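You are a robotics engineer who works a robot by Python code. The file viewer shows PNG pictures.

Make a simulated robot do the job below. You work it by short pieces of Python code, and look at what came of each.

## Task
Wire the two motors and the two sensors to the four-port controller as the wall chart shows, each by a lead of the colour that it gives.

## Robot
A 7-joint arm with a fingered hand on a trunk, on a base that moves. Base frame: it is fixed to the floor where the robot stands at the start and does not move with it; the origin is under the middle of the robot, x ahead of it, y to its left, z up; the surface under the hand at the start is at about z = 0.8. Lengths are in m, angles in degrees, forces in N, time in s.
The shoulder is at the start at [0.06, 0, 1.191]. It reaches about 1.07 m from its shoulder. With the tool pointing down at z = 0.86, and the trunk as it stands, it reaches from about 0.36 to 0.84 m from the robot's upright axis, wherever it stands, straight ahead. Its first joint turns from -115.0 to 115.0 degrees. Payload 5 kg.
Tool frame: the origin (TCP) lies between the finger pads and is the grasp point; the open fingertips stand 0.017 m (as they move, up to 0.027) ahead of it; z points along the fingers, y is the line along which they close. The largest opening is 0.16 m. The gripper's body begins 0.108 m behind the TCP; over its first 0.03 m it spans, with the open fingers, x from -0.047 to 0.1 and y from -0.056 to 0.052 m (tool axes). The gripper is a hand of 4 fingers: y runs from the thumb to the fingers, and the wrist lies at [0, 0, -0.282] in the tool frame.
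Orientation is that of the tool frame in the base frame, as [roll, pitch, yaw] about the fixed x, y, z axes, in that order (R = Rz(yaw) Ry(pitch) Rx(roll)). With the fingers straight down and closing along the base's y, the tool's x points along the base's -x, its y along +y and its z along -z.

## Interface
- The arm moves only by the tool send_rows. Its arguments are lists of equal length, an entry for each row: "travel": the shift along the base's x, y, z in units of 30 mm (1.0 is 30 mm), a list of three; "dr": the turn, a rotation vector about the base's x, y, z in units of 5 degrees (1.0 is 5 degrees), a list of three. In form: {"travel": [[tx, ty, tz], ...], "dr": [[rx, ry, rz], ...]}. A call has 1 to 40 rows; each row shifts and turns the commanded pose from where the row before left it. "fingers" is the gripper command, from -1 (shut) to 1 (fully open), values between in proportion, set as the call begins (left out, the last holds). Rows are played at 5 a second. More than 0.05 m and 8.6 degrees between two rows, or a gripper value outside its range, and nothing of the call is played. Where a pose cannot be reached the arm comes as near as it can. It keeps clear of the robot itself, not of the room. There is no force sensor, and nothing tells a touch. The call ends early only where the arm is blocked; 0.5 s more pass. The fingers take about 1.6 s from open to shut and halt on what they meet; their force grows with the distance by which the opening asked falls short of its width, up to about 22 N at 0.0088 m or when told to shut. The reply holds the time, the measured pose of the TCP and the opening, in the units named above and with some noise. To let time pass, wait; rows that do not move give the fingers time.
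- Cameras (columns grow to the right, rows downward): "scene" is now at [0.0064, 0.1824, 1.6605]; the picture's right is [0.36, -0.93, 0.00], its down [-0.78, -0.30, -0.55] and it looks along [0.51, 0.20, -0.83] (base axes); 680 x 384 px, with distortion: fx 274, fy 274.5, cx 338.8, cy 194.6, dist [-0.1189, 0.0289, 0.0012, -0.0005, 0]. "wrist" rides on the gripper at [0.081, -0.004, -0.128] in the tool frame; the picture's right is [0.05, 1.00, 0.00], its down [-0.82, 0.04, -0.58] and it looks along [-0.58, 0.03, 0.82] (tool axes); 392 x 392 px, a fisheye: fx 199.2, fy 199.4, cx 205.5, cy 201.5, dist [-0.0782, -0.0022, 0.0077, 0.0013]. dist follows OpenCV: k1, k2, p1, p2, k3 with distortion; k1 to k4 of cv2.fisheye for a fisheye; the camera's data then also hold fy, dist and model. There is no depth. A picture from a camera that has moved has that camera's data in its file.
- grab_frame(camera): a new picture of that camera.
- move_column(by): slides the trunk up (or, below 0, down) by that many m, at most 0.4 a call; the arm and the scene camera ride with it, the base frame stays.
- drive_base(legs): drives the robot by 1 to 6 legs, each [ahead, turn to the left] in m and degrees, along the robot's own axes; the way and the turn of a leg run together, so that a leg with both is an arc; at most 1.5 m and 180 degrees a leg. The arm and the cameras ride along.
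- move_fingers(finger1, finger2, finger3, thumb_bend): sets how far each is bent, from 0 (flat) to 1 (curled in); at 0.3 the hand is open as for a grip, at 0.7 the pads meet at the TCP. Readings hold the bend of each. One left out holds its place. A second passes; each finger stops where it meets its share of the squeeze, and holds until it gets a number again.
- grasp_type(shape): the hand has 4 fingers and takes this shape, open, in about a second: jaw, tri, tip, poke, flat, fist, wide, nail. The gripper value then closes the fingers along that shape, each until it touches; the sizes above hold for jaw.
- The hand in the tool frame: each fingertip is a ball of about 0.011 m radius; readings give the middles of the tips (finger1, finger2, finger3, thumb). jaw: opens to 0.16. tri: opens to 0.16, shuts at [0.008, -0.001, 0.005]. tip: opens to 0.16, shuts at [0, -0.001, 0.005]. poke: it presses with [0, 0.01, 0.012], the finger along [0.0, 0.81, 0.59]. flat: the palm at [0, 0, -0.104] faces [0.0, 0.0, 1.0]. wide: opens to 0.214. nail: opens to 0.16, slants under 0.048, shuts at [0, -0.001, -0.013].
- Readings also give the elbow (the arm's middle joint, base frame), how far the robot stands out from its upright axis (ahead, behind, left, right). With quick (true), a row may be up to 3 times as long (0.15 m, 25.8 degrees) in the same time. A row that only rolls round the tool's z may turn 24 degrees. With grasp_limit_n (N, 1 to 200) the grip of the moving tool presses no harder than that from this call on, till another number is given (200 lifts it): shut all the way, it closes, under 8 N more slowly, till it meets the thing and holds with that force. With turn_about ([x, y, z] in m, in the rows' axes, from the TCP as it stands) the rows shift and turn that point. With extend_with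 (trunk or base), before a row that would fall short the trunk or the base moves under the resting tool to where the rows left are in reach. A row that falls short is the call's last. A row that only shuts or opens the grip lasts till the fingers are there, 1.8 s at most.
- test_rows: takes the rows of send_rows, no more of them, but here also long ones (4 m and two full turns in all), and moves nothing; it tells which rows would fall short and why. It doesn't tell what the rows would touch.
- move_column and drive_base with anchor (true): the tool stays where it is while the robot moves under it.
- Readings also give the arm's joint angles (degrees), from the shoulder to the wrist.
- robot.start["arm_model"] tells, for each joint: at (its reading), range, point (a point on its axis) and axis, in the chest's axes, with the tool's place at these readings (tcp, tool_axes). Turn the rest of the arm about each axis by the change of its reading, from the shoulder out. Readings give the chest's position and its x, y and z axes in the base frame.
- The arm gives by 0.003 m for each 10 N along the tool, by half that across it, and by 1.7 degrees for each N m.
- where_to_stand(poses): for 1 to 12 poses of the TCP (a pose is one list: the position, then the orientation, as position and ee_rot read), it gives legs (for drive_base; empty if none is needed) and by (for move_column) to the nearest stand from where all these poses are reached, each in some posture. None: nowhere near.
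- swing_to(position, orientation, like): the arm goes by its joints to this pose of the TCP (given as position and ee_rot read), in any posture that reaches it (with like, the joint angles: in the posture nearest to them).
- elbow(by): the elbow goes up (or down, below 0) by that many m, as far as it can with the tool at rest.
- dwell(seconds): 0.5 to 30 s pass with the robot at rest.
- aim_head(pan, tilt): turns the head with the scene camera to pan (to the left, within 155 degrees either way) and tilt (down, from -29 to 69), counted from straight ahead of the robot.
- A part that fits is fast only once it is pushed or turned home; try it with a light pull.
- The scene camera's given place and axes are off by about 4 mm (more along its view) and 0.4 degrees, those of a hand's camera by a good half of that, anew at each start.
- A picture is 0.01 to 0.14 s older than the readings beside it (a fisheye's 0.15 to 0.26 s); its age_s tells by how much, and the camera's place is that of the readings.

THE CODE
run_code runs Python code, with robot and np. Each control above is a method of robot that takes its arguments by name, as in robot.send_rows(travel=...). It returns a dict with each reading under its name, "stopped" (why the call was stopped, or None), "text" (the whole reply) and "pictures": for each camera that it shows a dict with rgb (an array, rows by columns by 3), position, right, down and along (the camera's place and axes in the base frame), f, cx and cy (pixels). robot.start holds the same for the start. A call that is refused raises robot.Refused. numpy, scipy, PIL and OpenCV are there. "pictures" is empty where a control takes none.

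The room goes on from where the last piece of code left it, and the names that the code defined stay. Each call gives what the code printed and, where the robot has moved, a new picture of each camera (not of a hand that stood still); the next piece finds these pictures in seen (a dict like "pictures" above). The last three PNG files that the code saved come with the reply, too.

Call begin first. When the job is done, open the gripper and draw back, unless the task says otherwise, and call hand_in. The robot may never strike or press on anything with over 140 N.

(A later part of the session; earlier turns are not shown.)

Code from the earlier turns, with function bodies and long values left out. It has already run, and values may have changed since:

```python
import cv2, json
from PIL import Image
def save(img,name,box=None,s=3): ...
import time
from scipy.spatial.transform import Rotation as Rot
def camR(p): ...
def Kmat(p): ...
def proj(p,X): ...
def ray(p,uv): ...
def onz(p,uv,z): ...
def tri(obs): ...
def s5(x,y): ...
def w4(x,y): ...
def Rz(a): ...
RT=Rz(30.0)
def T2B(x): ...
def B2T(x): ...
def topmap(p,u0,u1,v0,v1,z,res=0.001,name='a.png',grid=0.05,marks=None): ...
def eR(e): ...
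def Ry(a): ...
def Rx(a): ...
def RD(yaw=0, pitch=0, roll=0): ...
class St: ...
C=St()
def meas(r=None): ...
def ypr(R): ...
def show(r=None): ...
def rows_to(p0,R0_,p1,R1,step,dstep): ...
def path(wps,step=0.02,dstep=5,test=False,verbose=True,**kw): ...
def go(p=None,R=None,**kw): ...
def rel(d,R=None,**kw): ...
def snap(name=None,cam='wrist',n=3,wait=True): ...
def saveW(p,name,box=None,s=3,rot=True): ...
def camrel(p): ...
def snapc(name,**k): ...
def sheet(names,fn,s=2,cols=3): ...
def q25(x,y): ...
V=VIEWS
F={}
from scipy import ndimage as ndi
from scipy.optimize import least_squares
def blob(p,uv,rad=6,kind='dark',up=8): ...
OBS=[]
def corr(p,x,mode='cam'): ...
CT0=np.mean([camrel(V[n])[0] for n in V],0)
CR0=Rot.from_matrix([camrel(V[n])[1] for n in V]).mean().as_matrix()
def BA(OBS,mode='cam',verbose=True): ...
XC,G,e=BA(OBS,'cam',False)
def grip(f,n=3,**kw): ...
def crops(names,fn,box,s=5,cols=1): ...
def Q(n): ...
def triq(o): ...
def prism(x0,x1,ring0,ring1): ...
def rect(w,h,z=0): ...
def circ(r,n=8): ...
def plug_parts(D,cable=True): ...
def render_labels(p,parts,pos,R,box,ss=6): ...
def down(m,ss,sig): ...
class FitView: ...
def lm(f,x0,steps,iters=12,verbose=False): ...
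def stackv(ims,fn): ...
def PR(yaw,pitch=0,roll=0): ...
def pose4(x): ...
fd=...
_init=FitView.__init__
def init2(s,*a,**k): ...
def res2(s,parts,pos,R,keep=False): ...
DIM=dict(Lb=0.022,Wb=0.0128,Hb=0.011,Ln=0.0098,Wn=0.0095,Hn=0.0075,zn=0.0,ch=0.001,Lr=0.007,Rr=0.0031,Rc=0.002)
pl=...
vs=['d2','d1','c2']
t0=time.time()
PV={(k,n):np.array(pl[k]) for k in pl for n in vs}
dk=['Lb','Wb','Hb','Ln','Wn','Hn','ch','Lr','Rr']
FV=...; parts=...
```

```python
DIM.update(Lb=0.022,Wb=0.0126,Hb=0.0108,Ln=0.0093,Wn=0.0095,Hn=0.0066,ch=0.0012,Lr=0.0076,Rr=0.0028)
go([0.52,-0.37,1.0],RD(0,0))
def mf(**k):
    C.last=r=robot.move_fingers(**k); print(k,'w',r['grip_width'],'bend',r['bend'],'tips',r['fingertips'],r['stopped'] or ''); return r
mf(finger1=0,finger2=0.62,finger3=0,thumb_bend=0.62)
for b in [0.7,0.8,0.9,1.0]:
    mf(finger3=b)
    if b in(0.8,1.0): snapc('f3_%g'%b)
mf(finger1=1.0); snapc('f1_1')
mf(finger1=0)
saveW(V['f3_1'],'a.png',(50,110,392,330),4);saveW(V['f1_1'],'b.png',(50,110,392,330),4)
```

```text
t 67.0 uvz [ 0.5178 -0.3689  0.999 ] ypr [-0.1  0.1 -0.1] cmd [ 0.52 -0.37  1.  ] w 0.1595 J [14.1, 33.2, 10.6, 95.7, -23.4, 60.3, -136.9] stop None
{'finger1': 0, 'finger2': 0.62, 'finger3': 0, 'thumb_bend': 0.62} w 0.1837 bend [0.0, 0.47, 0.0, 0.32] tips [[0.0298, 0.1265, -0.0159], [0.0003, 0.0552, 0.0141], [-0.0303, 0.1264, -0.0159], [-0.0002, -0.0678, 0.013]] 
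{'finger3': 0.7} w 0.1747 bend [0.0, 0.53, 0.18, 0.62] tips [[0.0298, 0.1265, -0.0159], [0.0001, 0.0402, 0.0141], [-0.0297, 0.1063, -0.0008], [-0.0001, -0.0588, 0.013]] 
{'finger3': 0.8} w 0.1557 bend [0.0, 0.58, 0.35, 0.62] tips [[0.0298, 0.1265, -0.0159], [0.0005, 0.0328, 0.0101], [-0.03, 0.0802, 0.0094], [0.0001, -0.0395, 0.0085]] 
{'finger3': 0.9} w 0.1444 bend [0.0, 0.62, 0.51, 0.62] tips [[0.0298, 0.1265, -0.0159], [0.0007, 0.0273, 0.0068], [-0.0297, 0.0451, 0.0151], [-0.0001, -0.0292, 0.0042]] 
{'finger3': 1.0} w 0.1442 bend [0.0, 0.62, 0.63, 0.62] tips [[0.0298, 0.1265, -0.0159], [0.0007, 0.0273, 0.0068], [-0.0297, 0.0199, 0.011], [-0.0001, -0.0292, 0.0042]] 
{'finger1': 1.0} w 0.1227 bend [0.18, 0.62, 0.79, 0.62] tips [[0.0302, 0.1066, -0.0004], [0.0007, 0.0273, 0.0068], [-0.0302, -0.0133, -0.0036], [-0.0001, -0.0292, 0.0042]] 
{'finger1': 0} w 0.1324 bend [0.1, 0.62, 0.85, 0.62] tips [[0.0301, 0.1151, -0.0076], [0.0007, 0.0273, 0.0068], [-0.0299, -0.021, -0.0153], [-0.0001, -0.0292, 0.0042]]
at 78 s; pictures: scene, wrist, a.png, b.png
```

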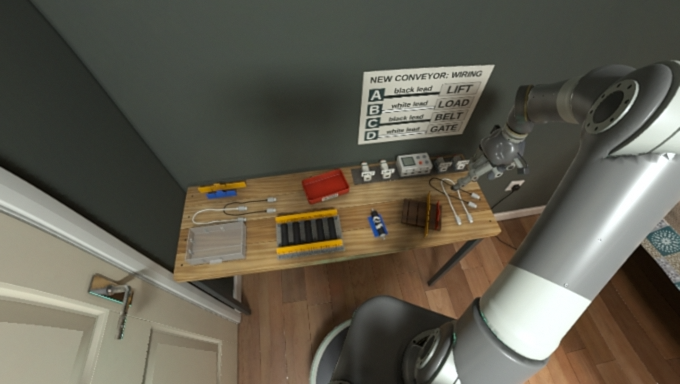

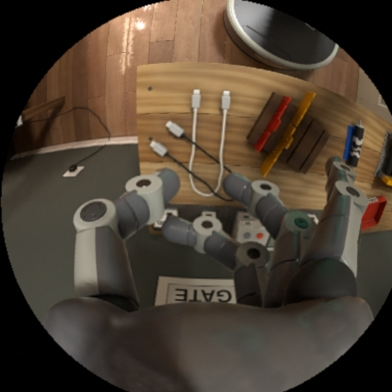

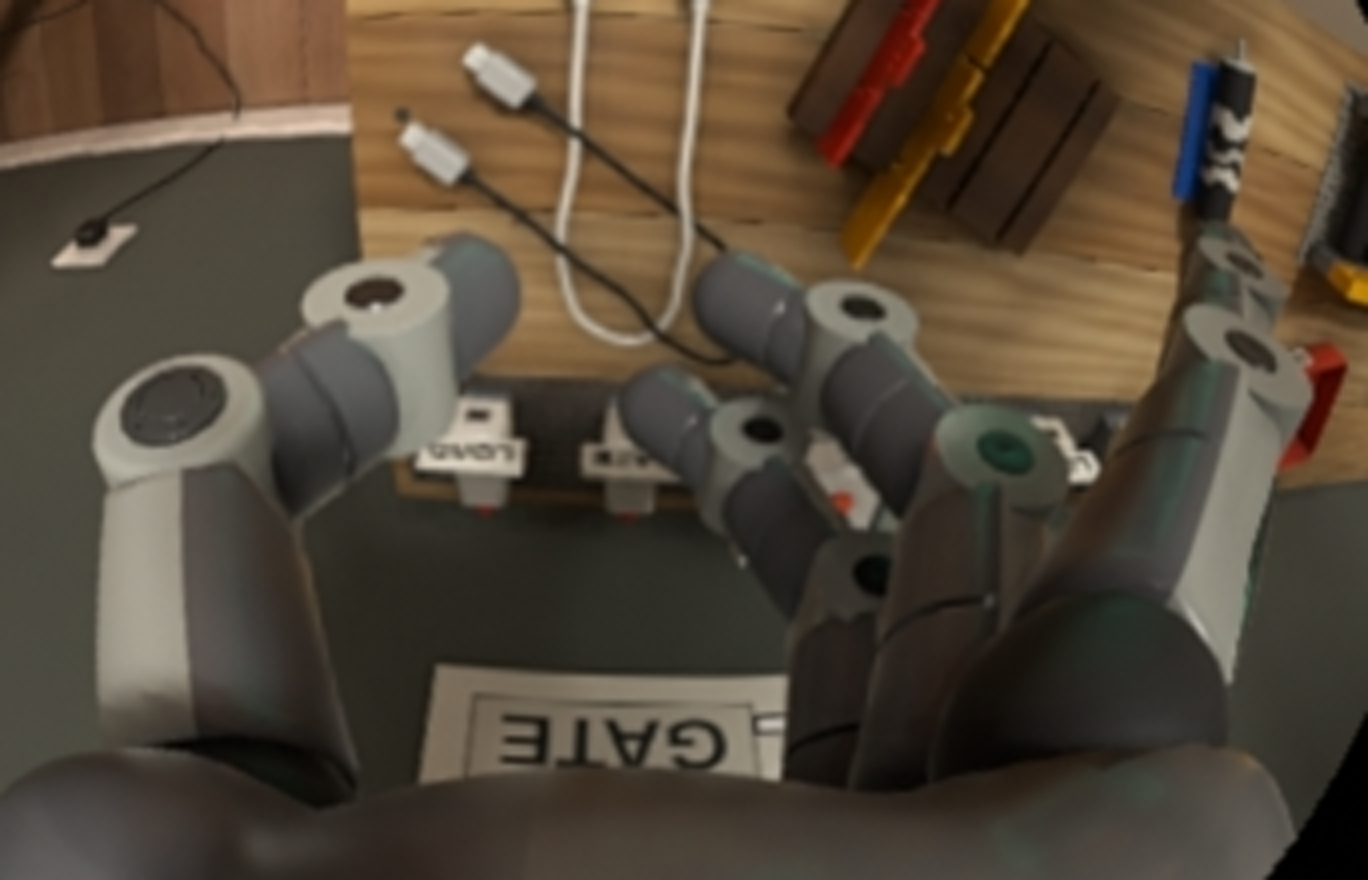

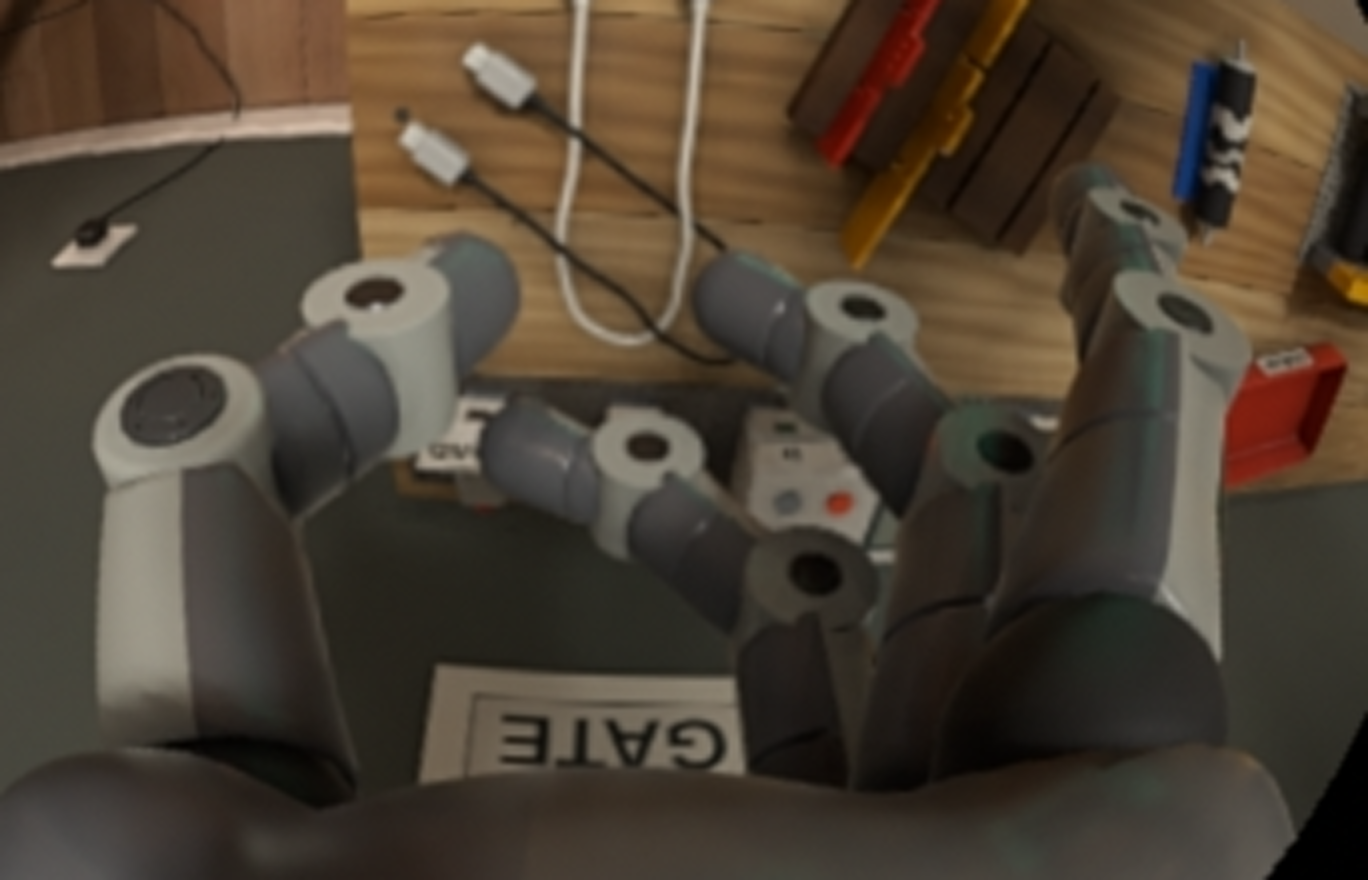

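```python
def wait(s=1):
    C.last=r=robot.dwell(seconds=s); print('w',r['grip_width'],'bend',r['bend'],'tips',r['fingertips']); return r
wait(2); wait(2)
snapc('f3c'); saveW(V['f3c'],'a.png',(50,110,392,330),4)
```

```text
w 0.1474 bend [0.0, 0.62, 0.9, 0.62] tips [[0.0298, 0.1281, -0.0191], [0.0007, 0.0273, 0.0068], [-0.0295, -0.0252, -0.0268], [-0.0001, -0.0292, 0.0042]]
w 0.1474 bend [0.0, 0.62, 0.95, 0.62] tips [[0.0298, 0.1281, -0.0191], [0.0007, 0.0273, 0.0068], [-0.0303, -0.0265, -0.0399], [-0.0001, -0.0292, 0.0042]]
at 83 s; pictures: scene, wrist, a.png
```

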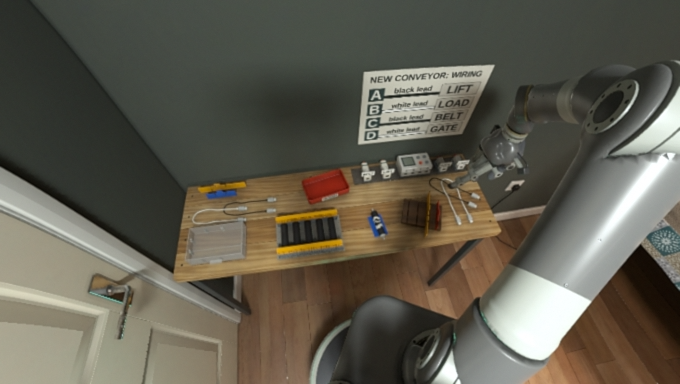

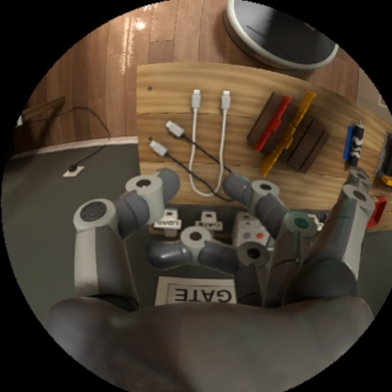

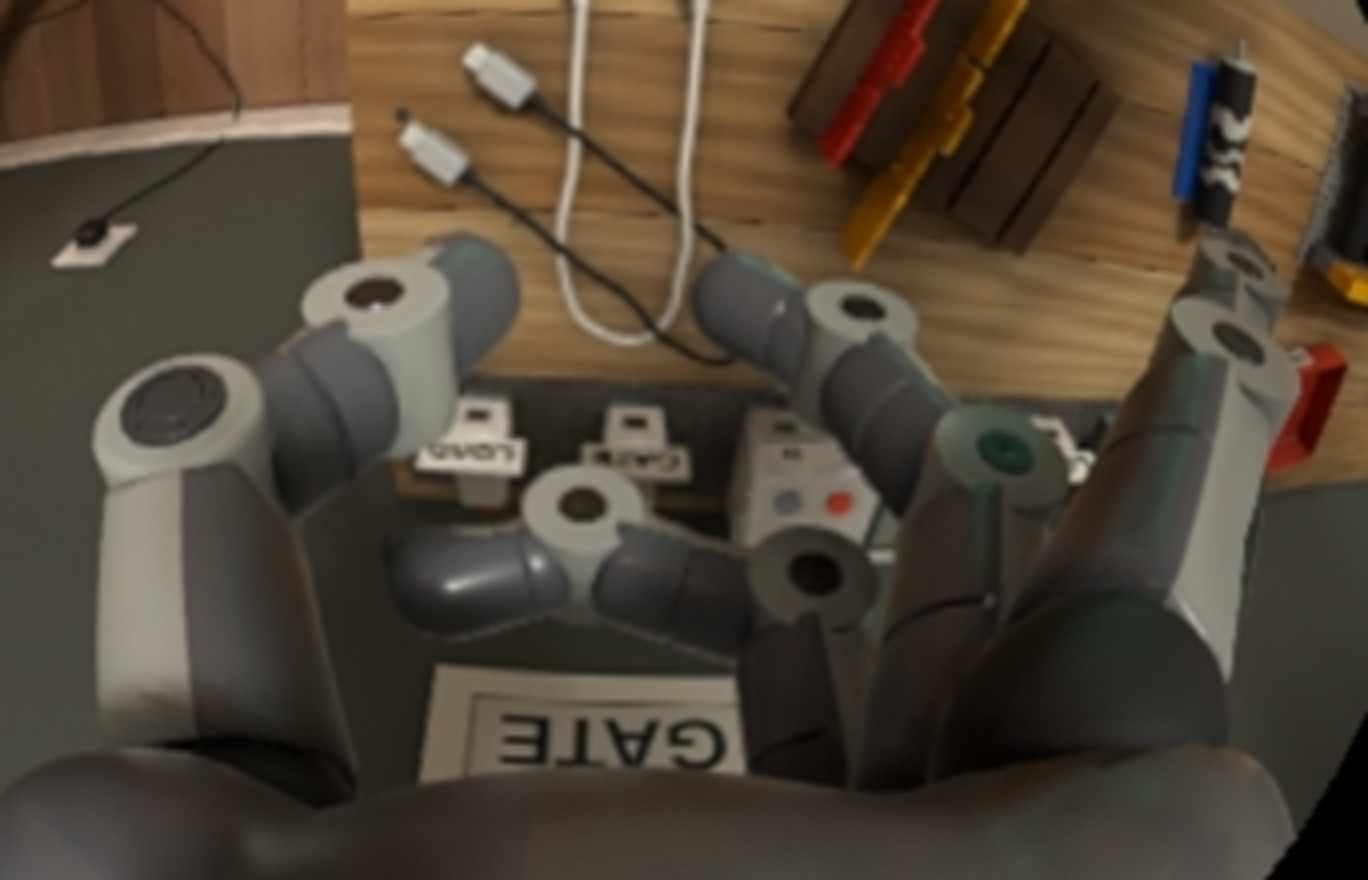

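```python
wait(2)
def toolcam(p,x=None):
    x=XC if x is None else x
    q=dict(p); R2=CR0@Rot.from_rotvec(x[:3]).as_matrix(); q['position']=CT0+CR0@x[3:6]; q['right'],q['down'],q['along']=R2.T; return q
tc=toolcam(V['tip-0.8']); print(tc['position'])
def onx(p,uv,x):
    r=ray(p,uv)[0]; return p['position']+r*(x-p['position'][0])/r[0]
def c4(x,y): return (60+(x+.5)/4-.5,140+(y+.5)/4-.5)
for nm,uv,xs in [('thumb IP',c4(378,171),[.012,.014,.016]),('thumb MP',c4(168,280),[.014,.017]),('f2 DIP',c4(781,183),[.010,.012]),('f2 PIP',c4(935,322),[.012,.014])]:
    for x in xs: print(nm,onx(tc,uv,x))
def drawball(im,p,c,r,box,s,col=(255,0,255)):
    d=np.array(c)-p['position']; L=np.linalg.norm(d); d/=L; a=np.cross(d,[0,1,0.1]); a/=np.linalg.norm(a); b=np.cross(d,a)
    t=np.linspace(0,2*np.pi,60); al=np.arcsin(r/L)
    X=p['position']+d*np.cos(al)+np.sin(al)*(np.outer(np.cos(t),a)+np.outer(np.sin(t),b))
    uv=(proj(p,X)-box[:2]+.5)*s-.5
    cv2.polylines(im,[np.round(uv*16).astype(np.int32)],True,col,1,cv2.LINE_AA,4)
def zoom(p,box,s,gain=1.0): 
    return np.clip(cv2.resize(p['rgb'][box[1]:box[3],box[0]:box[2]],None,fx=s,fy=s,interpolation=cv2.INTER_CUBIC)*float(gain),0,255).astype(np.uint8)
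ims=[]
for n in ['tip-0.6','tip-0.8','nail-0.6']:
    box=np.array((120,155,290,230)); im=zoom(V[n],box,9,1.3); tc=toolcam(V[n])
    for i in (1,3): drawball(im,tc,V[n]['read']['fingertips'][i],0.011,box,9)
    ims.append(im)
stackv(ims,'a.png')
```

```text
w 0.1474 bend [0.0, 0.62, 1.0, 0.62] tips [[0.0298, 0.1281, -0.0191], [0.0007, 0.0273, 0.0068], [-0.0291, -0.0257, -0.0518], [-0.0001, -0.0292, 0.0042]]
[ 0.0792  0.001  -0.1285]
thumb IP [ 0.012  -0.0304 -0.0138]
thumb IP [ 0.014  -0.0294 -0.0172]
thumb IP [ 0.016  -0.0285 -0.0206]
thumb MP [ 0.014  -0.0553 -0.0488]
thumb MP [ 0.017  -0.0527 -0.0524]
f2 DIP [ 0.01    0.0402 -0.0088]
f2 DIP [ 0.012   0.0391 -0.0122]
f2 PIP [ 0.012   0.0555 -0.0491]
f2 PIP [ 0.014   0.0539 -0.0514]
at 85 s; pictures: scene, wrist
```

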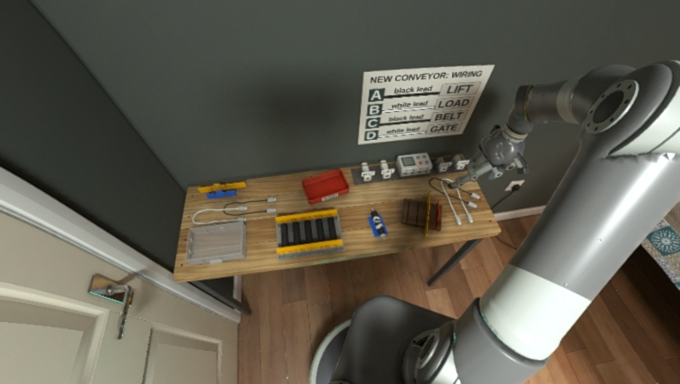

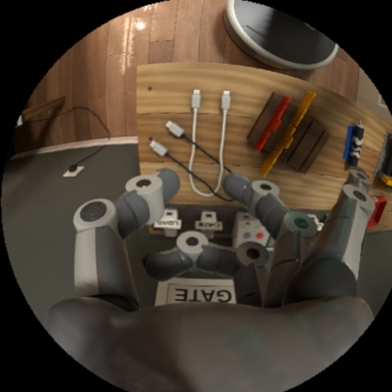

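View /workdir/runs/start0/a.png

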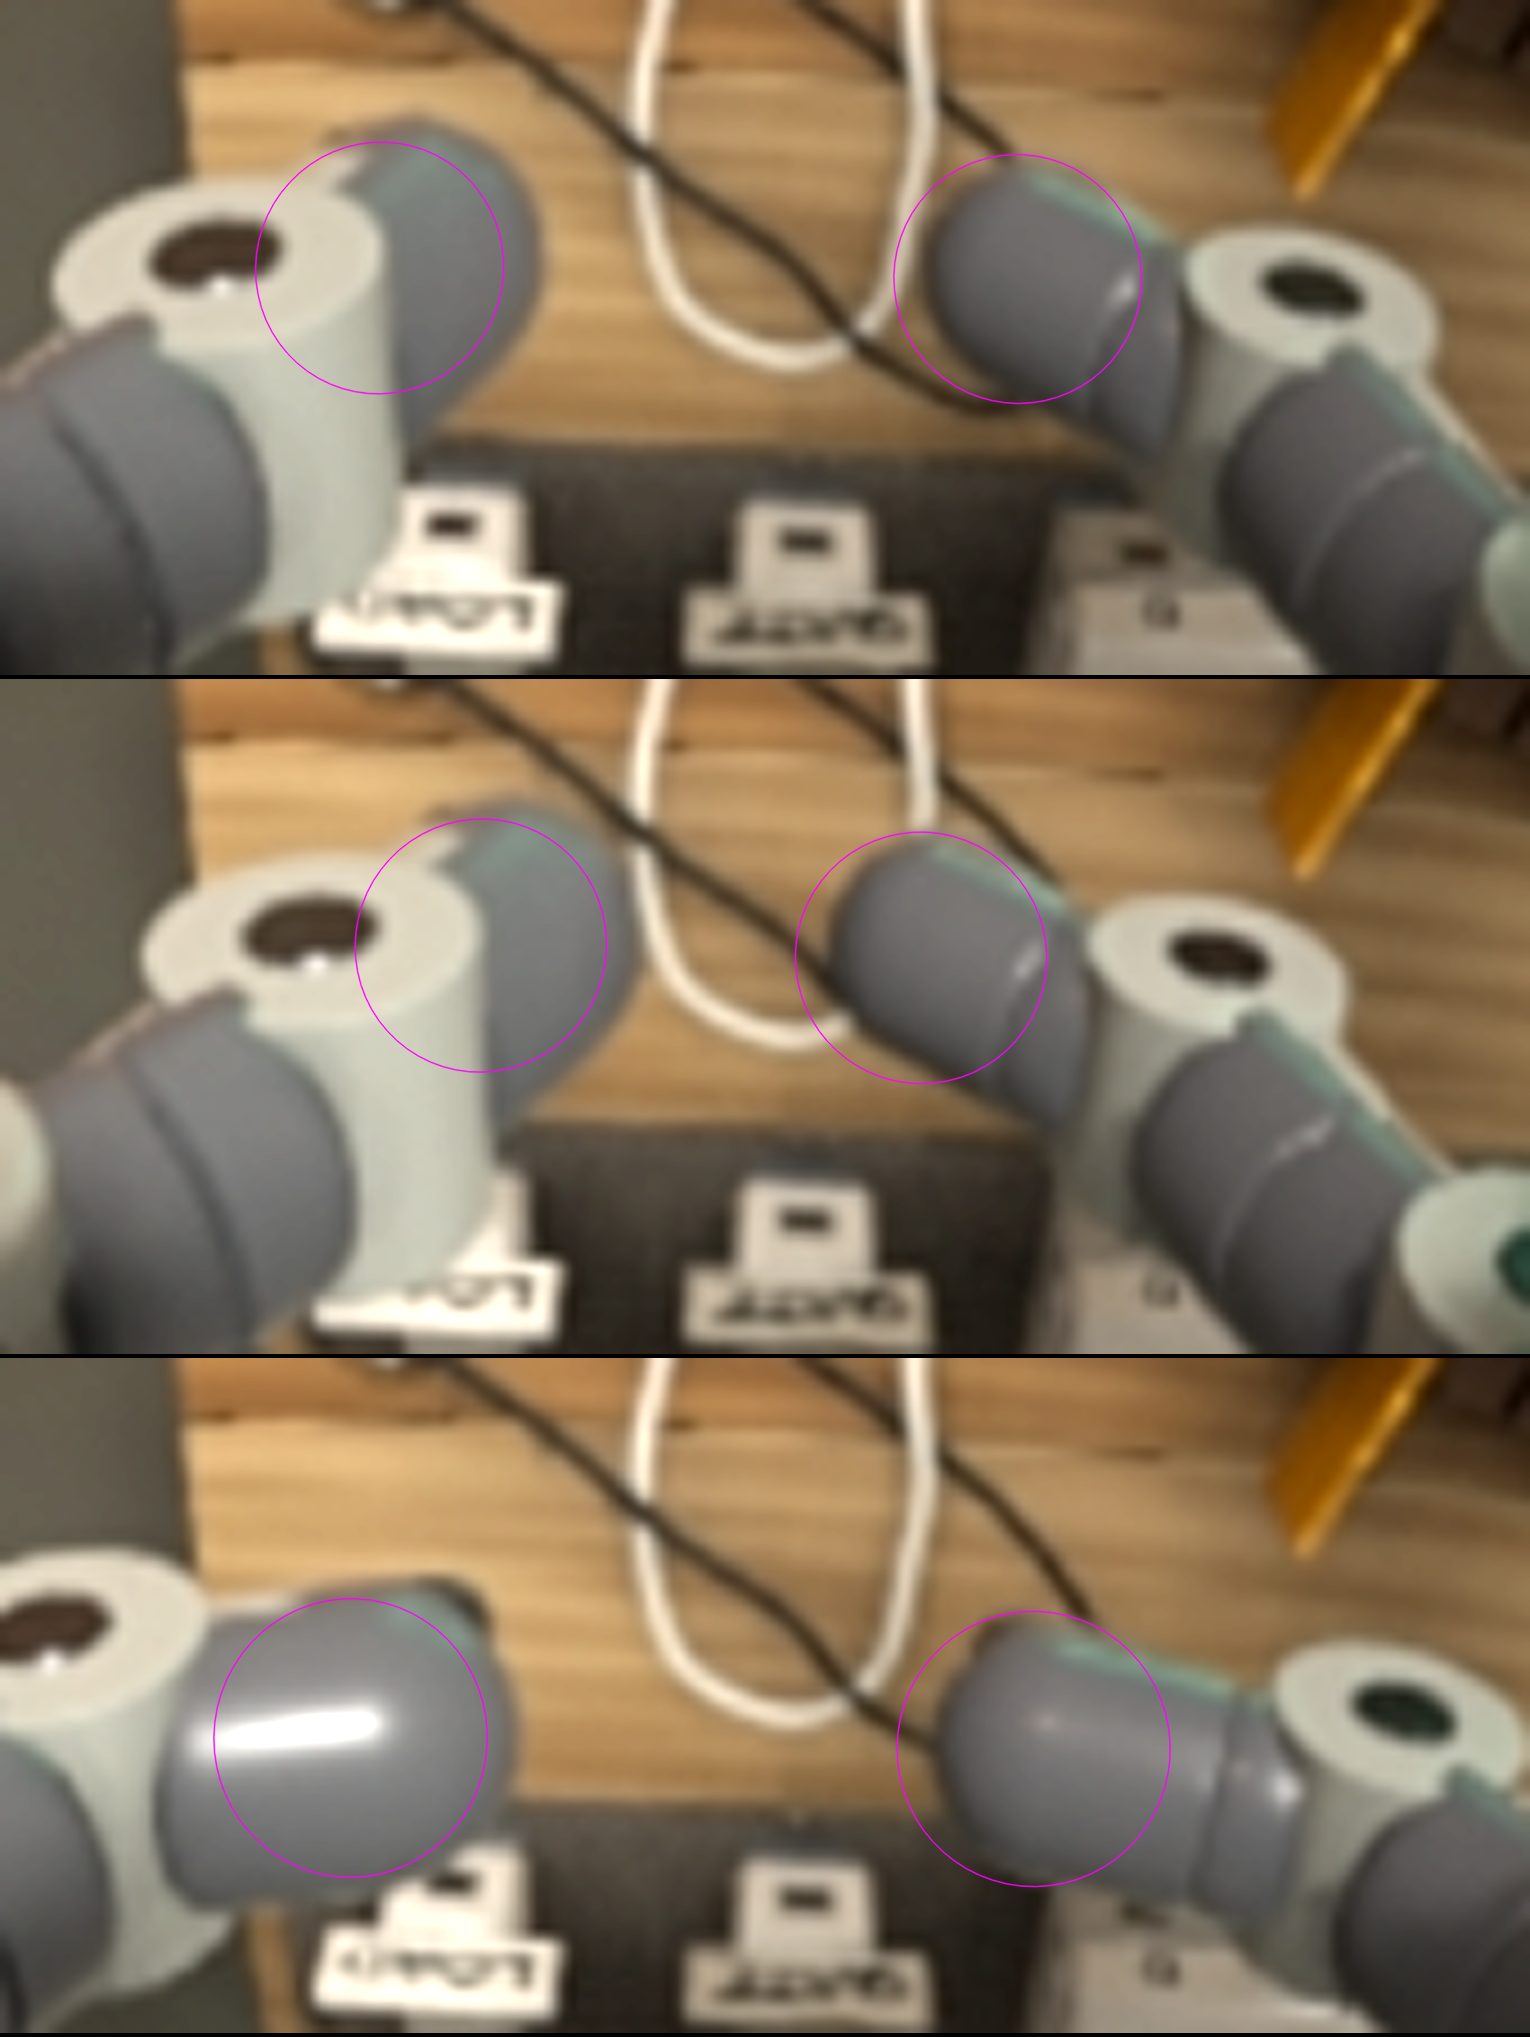

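```python
def seg(a,b,r0,r1=None,n=6):
    r1=r0 if r1 is None else r1
    return [(np.array(a)*(1-t)+np.array(b)*t,r0*(1-t)+r1*t) for t in np.linspace(0,1,n)]
def hand_spheres(tips=None):
    t=np.array(tips if tips is not None else C.last['fingertips']); H={}
    f=t[1]; th=t[3]
    H['f2tip']=[(f,0.010)]; H['thtip']=[(th,0.012)]
    H['f2']=seg(f,f+[0,0.019,-0.018],0.010,0.011,4)[1:]+seg(f+[0,0.019,-0.018],[0,0.035+f[1],-0.05],0.012,0.014)+seg([0,0.035+f[1],-0.05],[0,0.045,-0.105],0.014)
    H['th']=seg(th,th+[0,-0.011,-0.022],0.012,0.014,4)[1:]+seg(th+[0,-0.011,-0.022],[0,th[1]-0.035,-0.05],0.014,0.018)+seg([0,th[1]-0.035,-0.05],[0,-0.045,-0.11],0.018)
    for i,nm in((0,'f1'),(2,'f3')):
        x=t[i][0]
        if t[i][1]>0.06: H[nm]=seg(t[i],[x,0.045,-0.105],0.011,0.016,12)
        else: H[nm]=seg(t[i],[x,0.0,-0.045],0.012)+seg([x,0.0,-0.045],[x,0.04,-0.048],0.013)+seg([x,0.04,-0.048],[x,0.045,-0.105],0.014)
    H['body']=[(np.array([x,y,z]),0.02) for x in(-0.03,0,0.03) for y in(-0.04,0,0.04) for z in(-0.125,-0.16)]
    H['cam']=[(np.array([0.085,y,z]),0.022) for y in(-0.01,0.01) for z in(-0.13,-0.15)]
    H['wrist']=seg([0,0,-0.18],[0,0,-0.30],0.055)
    return H
def bx(u0,u1,v0,v1,z1,z0=0.8): return (np.array([(u0+u1)/2,(v0+v1)/2,(z0+z1)/2]),np.array([u1-u0,v1-v0,z1-z0])/2,0.)
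def bseg(a,b,w,z1,z0=0.8):
    a=np.array(a);b=np.array(b);d=b-a
    return (np.r_[(a+b)/2,(z0+z1)/2],np.array([np.linalg.norm(d),w,z1-z0])/2,np.degrees(np.arctan2(d[1],d[0])))
OB={'table':bx(0.40,0.775,-0.485,0.655,0.8,0.77),'wall':bx(0.775,1,-2,2,2.5,0),'wallL':bx(-1,1,0.66,1,2.5,0),
'ctrl':bx(0.678,0.746,-0.296,-0.176,0.870),'plate':bx(0.672,0.76,-0.478,0.0,0.804),
'yellow':bseg((0.592,-0.261),(0.425,-0.193),0.006,0.838),'ytab':bseg((0.54,-0.24),(0.49,-0.22),0.008,0.850),
'red':bseg((0.547,-0.279),(0.44,-0.235),0.006,0.837),'rtab':bseg((0.51,-0.264),(0.48,-0.252),0.008,0.849),
'rack':bseg((0.49,-0.275),(0.542,-0.146),0.098,0.816),'roller':bx(0.45,0.57,-0.07,-0.01,0.845),
'tray':bx(0.625,0.77,0.025,0.2,0.83),'conv':bx(0.42,0.59,0.08,0.305,0.845),'clear':bx(0.44,0.59,0.41,0.615,0.84),'gauges':bx(0.70,0.76,0.42,0.61,0.845)}
for k in('LOAD','GATE','LIFT','BELT'):
    g=B2T(G[k]); OB[k]=bx(g[0],0.765,g[1]-0.014,g[1]+0.014,0.856); OB[k+'lab']=bx(g[0]+0.001,g[0]+0.008,g[1]-0.025,g[1]+0.025,0.872,0.85)
def clear(p,R,tips=None,top=4,skip=()):
    out=[]
    for nm,ss in hand_spheres(tips).items():
        Xs=np.array([s[0] for s in ss])@R.T+p; rs=np.array([s[1] for s in ss])
        for k,(c,h,y) in OB.items():
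            if k in skip or (nm,k) in skip: continue
            q=np.abs((Xs-c)@Rz(y))-h
            d=np.linalg.norm(np.maximum(q,0),axis=1)+np.minimum(q.max(1),0)-rs
            out.append((round(float(d.min())*1000,1),nm,k))
    return sorted(out)[:top]
def clearpath(wps,top=3,**k):
    p=B2T(C.p);R=RT.T@C.R; best={}
    for w in wps:
        p1=np.array(w[0],float) if w[0] is not None else p; R1=w[1] if len(w)>1 and w[1] is not None else R
        rv=Rot.from_matrix(R1@R.T).as_rotvec(); n=int(max(2,np.linalg.norm(p1-p)/0.01,np.linalg.norm(rv)/0.08))
        for t in np.linspace(0,1,n+1)[1:]:
            for d,a,b in clear(p+(p1-p)*t,Rot.from_rotvec(rv*t).as_matrix()@R,**k): best[a,b]=min(best.get((a,b),1e9),d)
        p,R=p1,R1
    return sorted([(d,)+k for k,d in best.items()])[:top]
def safe(wps,margin=8,skip=(),**kw):
    c=clearpath(wps,skip=skip)
    if c[0][0]<margin: raise Exception('too close %s'%c)
    t=path(wps,test=True,**{k:v for k,v in kw.items() if k in('step','dstep')})
    if not t.startswith('every'): raise Exception(t)
    print('clear',c[:2]); r=path(wps,**kw)
    if r['stopped']: raise Exception('stopped')
    return r
safe([([0.55,-0.39,0.93],RD(-90,10))]); snapc('e1')
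safe([([0.53,-0.39,0.92],RD(-180,10))]); snapc('e2')
safe([([0.545,-0.43,0.89],RD(-130,15))]); snapc('e3')
sheet(['e1','e2'],'b.png',2.5,2); saveW(V['e3'],'c.png')
```

```text
clear [(60.6, 'f1', 'GATElab'), (72.5, 'f1', 'LOADlab')]
t 89.1 uvz [ 0.5512 -0.3911  0.9286] ypr [-90.2   9.8   0.1] cmd [ 0.55 -0.39  0.93] w 0.1473 J [-9.8, 42.1, -16.1, 94.2, -8.3, 46.2, -46.5] stop None
clear [(57.7, 'f1', 'LOADlab'), (59.7, 'f1', 'GATElab')]
t 93.6 uvz [ 0.5274 -0.3889  0.9173] ypr [179.9  10.    0.1] cmd [ 0.53 -0.39  0.92] w 0.1473 J [-19.3, 53.9, -36.8, 83.1, 6.7, 71.6, 18.1] stop None
clear [(37.0, 'f1', 'LOADlab'), (55.1, 'f1', 'LOAD')]
t 96.7 uvz [ 0.5428 -0.4297  0.8883] ypr [-130.    15.     0.1] cmd [ 0.545 -0.43   0.89 ] w 0.1473 J [-15.5, 54.9, -27.9, 82.3, -5.0, 57.0, -13.9] stop None
at 97 s; pictures: scene, wrist, b.png, c.png
```

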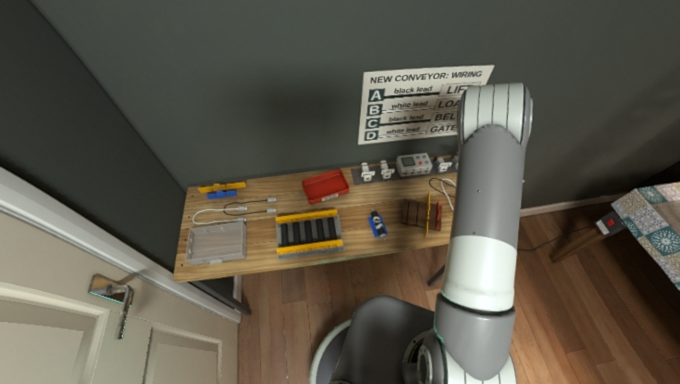

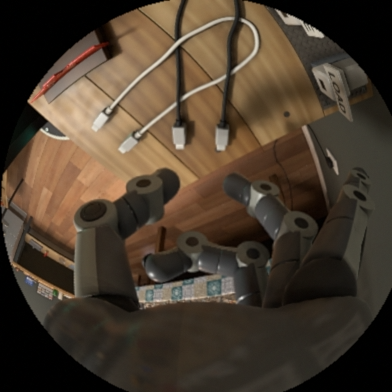

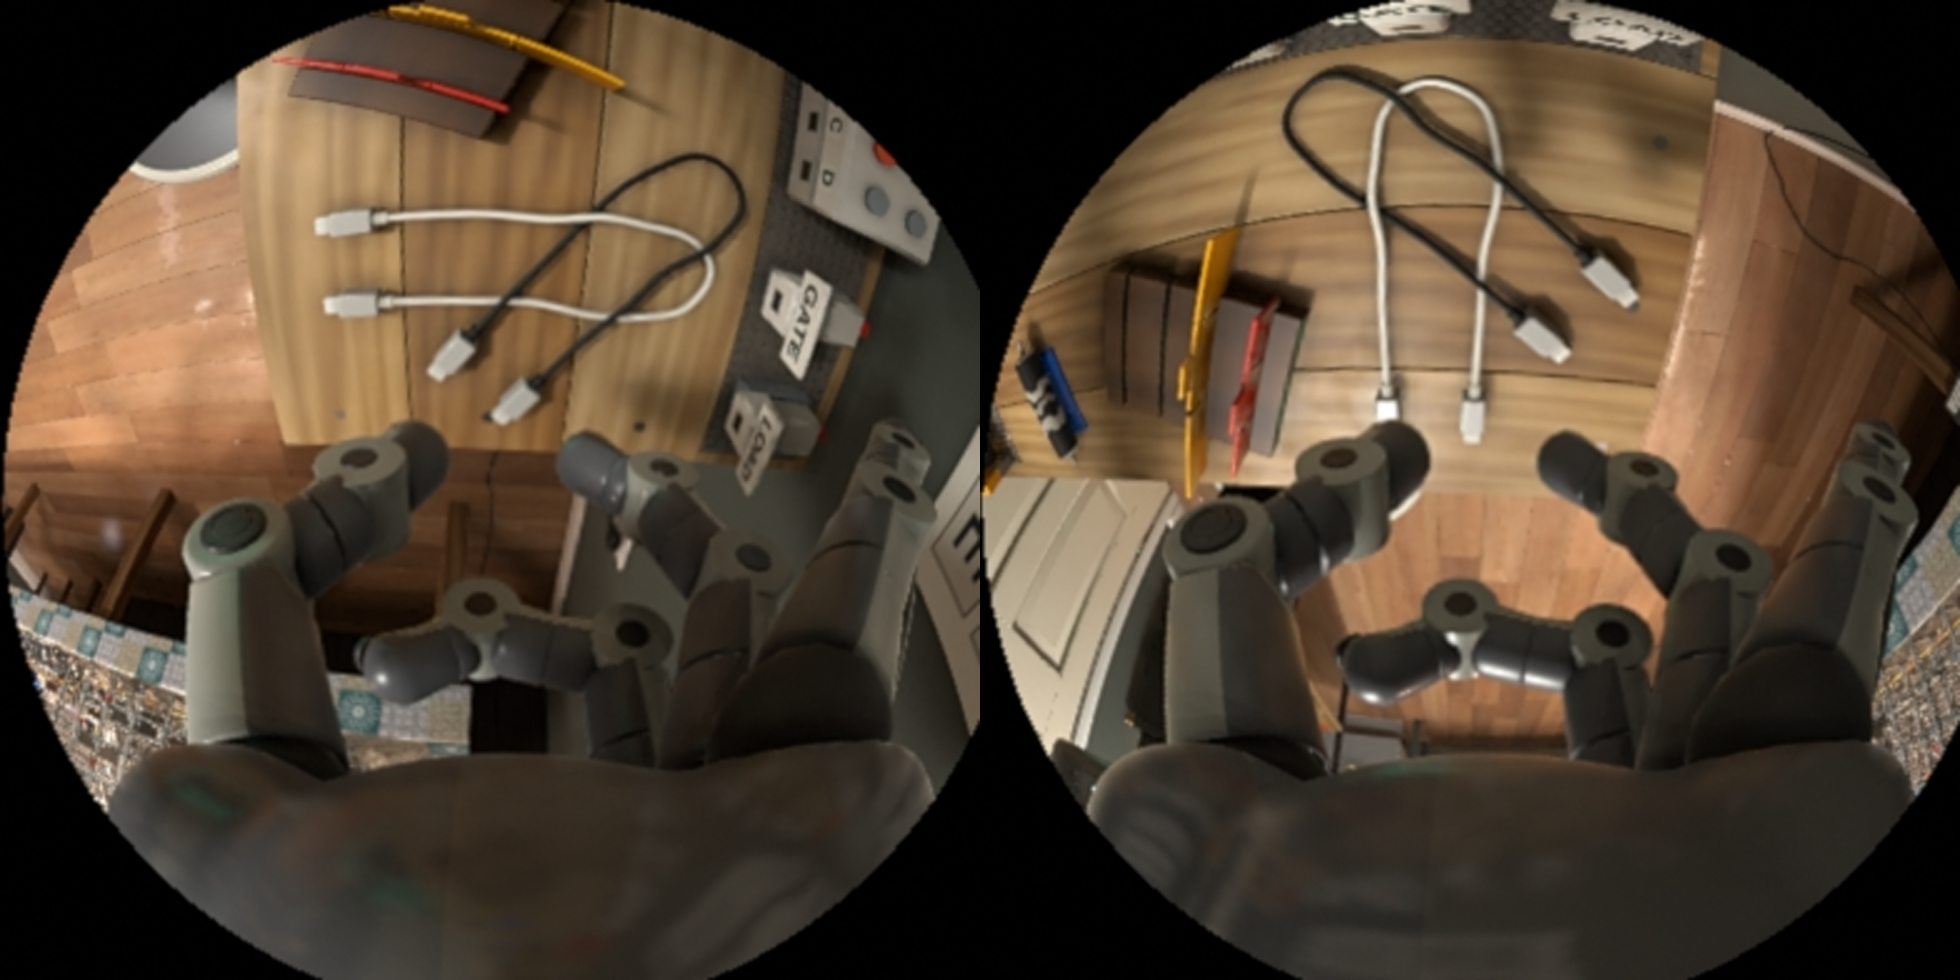

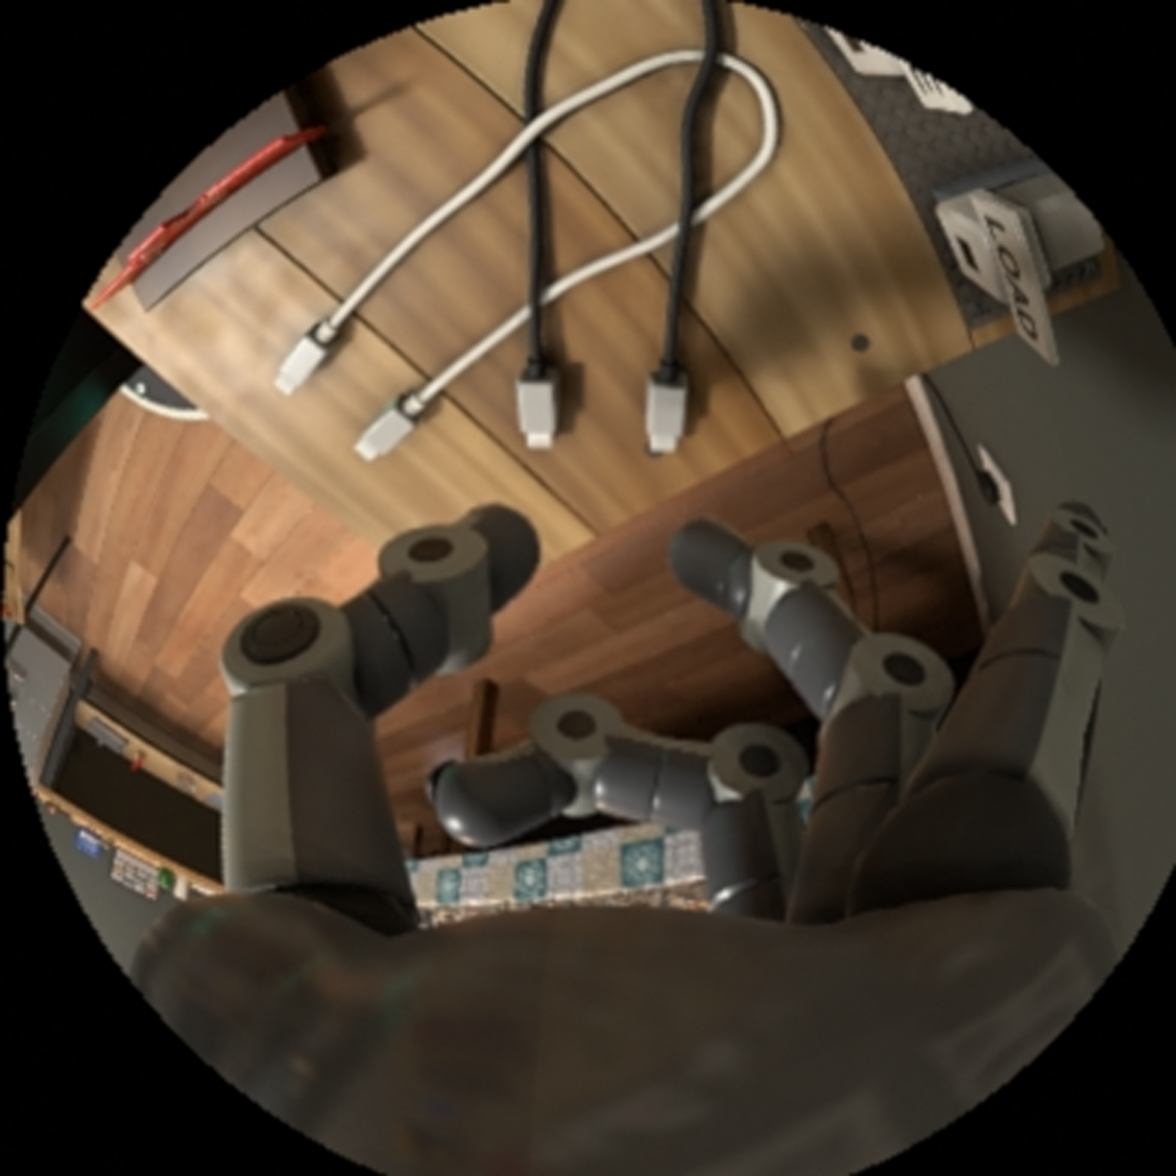

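```python
def fitplug(p,x0,free=(0,1,3),reps=2,excl=None,ret=False):
    x0=np.array(list(x0)+[0]*(6-len(x0)),float); parts=plug_parts(DIM); free=list(free)
    st=np.array([3e-4,3e-4,3e-4,1.5,2,2])
    def ps(x): return T2B(x[:3]),RT@PR(*x[3:6])
    for rep in range(reps):
        fv=FitView(p,parts,*ps(x0),band=4 if rep<reps-1 else 3,sig=1.0 if rep<reps-1 else 0.5,bgsp=9,excl=excl)
        def f(y):
            x=x0.copy(); x[free]=y; return fv.res(parts,*ps(x))
        y,rms,sd=lm(f,x0[free],st[free],8); x0[free]=y
    fv.res(parts,*ps(x0),keep=True)
    return x0,rms,fv
pl={'W1':[0.4615,-0.381,0.8054,178.8],'W2':[0.461,-0.334,0.8054,180.8],'K1':[0.517,-0.4205,0.8054,-129.4],'K2':[0.5525,-0.4495,0.8054,-129.3]}
OBS2=list(OBS)
def plugc(x): return T2B(np.array(x[:3])+PR(x[3])@[-0.008,0,0.003])
for k in pl:
    F[k]=plugc(pl[k])
    for n in ['w1','w2','c1','c2','c5','c6','d1','d2','e1','e2','e3','c4']:
        if (k,n) in(('W1','c2'),('W2','c2'),('W2','e2')): continue
        x,rms,fv=fitplug(Q(n),pl[k])
        d=(x[:4]-pl[k])*[1000,1000,1000,1]
        if n[0]=='e' or abs(d[3])>4: print(k,n,np.round(d,1),round(rms,1))
        if abs(d[3])<4: OBS2.append((k,n,proj(Q(n),plugc(x))[0]))
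for n,ks in {'d1':['s1','s3','LOAD','GATE','D','C','red'],'d2':['s1','s3','LOAD','GATE','D','C'],'e1':['s1','s3','GATE','D','C','g1'],'e2':['s3'],'e3':['s3','LOAD']}.items():
    for k in ks:
        b=blob(V[n],proj(Q(n),G[k])[0],rad=9,kind={'s':'screw','r':'red'}.get(k[0],'dark'))
        if b is None: print('fail',n,k); continue
        OBS2.append((k,n,b))
def BA2(OBS,wt=1.0,sp=0.0007,sr=0.1,mode='cam'):
    keys=sorted({o[0] for o in OBS}); names=sorted({o[1] for o in OBS}); nk=len(keys); nn=len(names)
    ki=np.array([keys.index(o[0]) for o in OBS]); ni=np.array([names.index(o[1]) for o in OBS]); B=np.array([o[2] for o in OBS])
    tp=np.array(V['tip-0.6']['read']['fingertips'])
    def res(x):
        X=x[6:6+3*nk].reshape(-1,3); E=x[6+3*nk:].reshape(-1,6); out=np.zeros_like(B)
        for j,n in enumerate(names):
            q=corr(V[n],x[:6]+E[j],mode); m=ni==j; out[m]=proj(q,X[ki[m]])-B[m]
        t=proj(toolcam(V['tip-0.6'],x[:6]),tp[[3,1]])-[[164.9,183.9],[234.9,185.5]]
        return np.r_[out.ravel()/0.15,t.ravel()/0.5*wt,x[3:6]/0.003,x[:3]/np.radians(0.25),(E[:,3:]/sp).ravel(),(E[:,:3]/np.radians(sr)).ravel()]
    x0=np.r_[XC,np.ravel([F[k] for k in keys]),np.zeros(6*nn)]
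    s=least_squares(res,x0,loss='soft_l1',f_scale=2,x_scale=0.001,max_nfev=30)
    e=s.fun[:2*len(B)]*0.15
    print(mode,'rot',np.degrees(s.x[:3]),'t',s.x[3:6]*1000,'rms',np.sqrt((e**2).mean()),'tips',s.fun[2*len(B):2*len(B)+4]*0.5/wt,'cost',s.cost)
    return s.x[:6],{k:s.x[6+3*i:9+3*i] for i,k in enumerate(keys)},dict(zip(names,s.x[6+3*nk:].reshape(-1,6)))
xa,Ga,Ea=BA2(OBS2,1e-3)
xt,Gt,Et=BA2(OBS2,1,mode='tcp')
xb,Gb,Eb=BA2(OBS2,1)
for k in Gb: print(k,B2T(Gb[k]),B2T(Gt[k]))
for n in Eb: print(n,np.round(np.degrees(Eb[n][:3]),2),np.round(Eb[n][3:]*1000,1),np.round(Et[n][3:]*1000,1))
```

```text
W1 e1 [ 0.9 -2.   0.  -0.6] 6.9
W1 e2 [ 0.5 -2.2  0.  -0.2] 6.7
W1 e3 [-0.8 -3.7  0.   6.3] 16.2
W2 e1 [ 0.7 -2.4  0.  -0.8] 6.2
W2 e3 [-0.5 -3.9  0.  -0.8] 8.8
K1 e1 [ 0.2 -2.2  0.  -0.2] 6.8
K1 e2 [-0.1 -2.5  0.   0.6] 7.8
K1 e3 [-0.7 -3.8  0.   0.8] 8.5
K2 e1 [ 0.2 -2.   0.  -0.3] 8.0
K2 e2 [ 0.  -2.9  0.   1.1] 8.3
K2 e3 [-0.7 -4.5  0.   0.1] 8.9
fail d2 s1
cam rot [-0.0854  0.1253  0.0577] t [3.2517 2.5718 0.5185] rms 0.13118604606625248 tips [-1.6681 -0.3655 -0.8935 -0.5401] cost 91.5920909477463
tcp rot [-0.0382  0.1471  0.1188] t [2.4301 2.3796 0.8199] rms 0.13183701170285825 tips [-0.834   0.0326  0.0835 -0.19  ] cost 94.57033244252081
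cam rot [-0.0871  0.1244  0.0963] t [2.7656 2.2937 0.6308] rms 0.13192510921017556 tips [-1.1152 -0.0139 -0.2787 -0.2245] cost 95.14736823322123
A [ 0.6789 -0.1943  0.8359] [ 0.6783 -0.1949  0.8364]
B [ 0.6787 -0.2224  0.8357] [ 0.6782 -0.2229  0.8362]
BELT [ 0.6795 -0.0453  0.8361] [ 0.679  -0.0463  0.8367]
C [ 0.6786 -0.2505  0.8358] [ 0.6781 -0.251   0.8363]
D [ 0.6783 -0.2787  0.836 ] [ 0.6777 -0.2791  0.8364]
GATE [ 0.6778 -0.3519  0.836 ] [ 0.6773 -0.3521  0.8364]
K1 [ 0.5213 -0.416   0.8096] [ 0.5211 -0.4159  0.8102]
K2 [ 0.5568 -0.4449  0.8098] [ 0.5565 -0.4448  0.8103]
LIFT [ 0.6794 -0.1208  0.8357] [ 0.6789 -0.1216  0.8362]
LOAD [ 0.6775 -0.4271  0.8358] [ 0.6769 -0.427   0.8362]
W1 [ 0.4692 -0.383   0.8092] [ 0.4692 -0.3831  0.8099]
W2 [ 0.4686 -0.3362  0.8097] [ 0.4686 -0.3364  0.8104]
g1 [ 0.6994 -0.2786  0.865 ] [ 0.6989 -0.279   0.8653]
red [ 0.6986 -0.2528  0.8682] [ 0.6981 -0.2532  0.8685]
s1 [ 0.4485 -0.4604  0.8002] [ 0.4486 -0.4602  0.8009]
s3 [ 0.6336 -0.4617  0.7998] [ 0.6331 -0.4615  0.8003]
c1 [0.01 0.02 0.09] [-0.4 -0.3 -0.3] [-0.2 -0.2 -0.6]
c2 [ 0.   -0.05  0.07] [ 0.1 -0.1 -0.4] [-0.  -0.1  0.7]
c3 [ 0.02  0.05 -0.01] [ 1.1 -0.  -0.1] [ 0.7 -0.1  0. ]
c4 [ 0.05 -0.03  0.02] [ 0.7  0.3 -0.5] [ 1.2  0.3 -1. ]
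c5 [-0.08  0.07  0.03] [0.5 0.7 0.2] [-0.7  1.   0.4]
c6 [-0.04  0.06 -0.05] [ 0.3 -0.2 -0.8] [ 0.4 -0.3  0.3]
d1 [-0.01 -0.01 -0.02] [-0.1  0.7  0.1] [-0.9 -0.2 -0.7]
d2 [ 0.1  -0.01 -0.04] [ 0.1 -0.6  0.1] [0.1 0.4 0.1]
e1 [0.01 0.06 0.06] [ 0.2  0.3 -0.2] [-0.1 -0.  -0. ]
e2 [-0.07  0.07  0.  ] [0.6 0.6 0.8] [ 0.2  0.  -0.1]
e3 [ 0.04 -0.01 -0.03] [ 0.1 -0.9  0. ] [ 0.3 -0.1  0.1]
w0 [-0.1  -0.01 -0.1 ] [-0.   0.4  1. ] [0.2 0.2 0.4]
w1 [ 0.   -0.03  0.04] [-0.1  0.  -0.1] [ 0.2 -0.4  0.7]
w2 [ 0.01 -0.   -0.02] [-0.2 -0.3  0.6] [ 0.3  0.2 -0. ]
at 97 s; pictures: none, as the robot has not moved
```

```python
XC=(xt+xb)/2; G={k:(Gb[k]+Gt[k])/2 for k in Gb}
PORT={k:B2T(G[k]) for k in ['A','B','C','D','GATE','LOAD','LIFT','BELT']}
for k in PORT: PORT[k][2]=0.8361
def handpose(p):
    R1=camR(p)@CR0.T; t1=p['position']-R1@CT0
    R2=eR(p['read']['ee_rot']); t2=np.array(p['read']['position'])
    return (t1+t2)/2, Rot.from_matrix([R1,R2]).mean().as_matrix()
TC=toolcam(V['e3']); CTc=TC['position']; CRc=camR(TC)
def Q(n):
    p=V[n] if isinstance(n,str) else n
    t,R=handpose(p); q=dict(p); q['position']=t+R@CTc; q['right'],q['down'],q['along']=(R@CRc).T; q['hand']=(B2T(t),RT.T@R); return q
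for b in [0.64,0.66,0.68,0.69,0.70,0.64]:
    mf(finger2=b,thumb_bend=b); wait(0.5)
```

```text
{'finger2': 0.64, 'thumb_bend': 0.64} w 0.1432 bend [0.0, 0.64, 1.0, 0.64] tips [[0.0298, 0.1281, -0.0191], [-0.0004, 0.0226, 0.0069], [-0.0291, -0.0257, -0.0518], [0.0006, -0.0244, 0.0039]] 
w 0.1432 bend [0.0, 0.64, 1.0, 0.64] tips [[0.0298, 0.1281, -0.0191], [0.0012, 0.0229, 0.0069], [-0.0291, -0.0257, -0.0518], [0.0006, -0.0244, 0.0039]]
{'finger2': 0.66, 'thumb_bend': 0.66} w 0.1397 bend [0.0, 0.66, 1.0, 0.65] tips [[0.0298, 0.1281, -0.0191], [-0.0003, 0.0194, 0.0074], [-0.0291, -0.0257, -0.0518], [-0.0006, -0.0204, 0.0045]] 
w 0.1397 bend [0.0, 0.66, 1.0, 0.65] tips [[0.0298, 0.1281, -0.0191], [-0.0003, 0.0194, 0.0074], [-0.0291, -0.0257, -0.0518], [-0.0006, -0.0204, 0.0045]]
{'finger2': 0.68, 'thumb_bend': 0.68} w 0.1361 bend [0.0, 0.68, 1.0, 0.67] tips [[0.0298, 0.1281, -0.0191], [0.0001, 0.0153, 0.0071], [-0.0291, -0.0257, -0.0518], [-0.0005, -0.0167, 0.0041]] 
w 0.136 bend [0.0, 0.68, 1.0, 0.67] tips [[0.0298, 0.1281, -0.0191], [0.0001, 0.0153, 0.0071], [-0.0291, -0.0257, -0.0518], [-0.0005, -0.0167, 0.0041]]
{'finger2': 0.69, 'thumb_bend': 0.69} w 0.133 bend [0.0, 0.69, 1.0, 0.69] tips [[0.0298, 0.1281, -0.0191], [-0.0002, 0.0126, 0.0082], [-0.0291, -0.0257, -0.0518], [-0.0003, -0.014, 0.0032]] 
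w 0.133 bend [0.0, 0.69, 1.0, 0.69] tips [[0.0298, 0.1281, -0.0191], [-0.0002, 0.0126, 0.0082], [-0.0291, -0.0257, -0.0518], [-0.0003, -0.014, 0.0032]]
{'finger2': 0.7, 'thumb_bend': 0.7} w 0.1302 bend [0.0, 0.7, 1.0, 0.37] tips [[0.0298, 0.1281, -0.0191], [-0.0004, 0.0115, 0.007], [-0.0291, -0.0257, -0.0518], [-0.0003, -0.0112, 0.0025]] 
w 0.1313 bend [0.0, 0.7, 1.0, 0.38] tips [[0.0298, 0.1281, -0.0191], [-0.0004, 0.0115, 0.007], [-0.0291, -0.0257, -0.0518], [0.0002, -0.013, 0.0018]]
{'finger2': 0.64, 'thumb_bend': 0.64} w 0.1427 bend [0.0, 0.65, 1.0, 0.64] tips [[0.0298, 0.1281, -0.0191], [-0.0006, 0.0212, 0.0074], [-0.0291, -0.0257, -0.0518], [0.0003, -0.0236, 0.004]] 
w 0.143 bend [0.0, 0.64, 1.0, 0.64] tips [[0.0298, 0.1281, -0.0191], [-0.0003, 0.0223, 0.0064], [-0.0291, -0.0257, -0.0518], [0.0003, -0.0236, 0.004]]
at 106 s; pictures: scene, wrist
```

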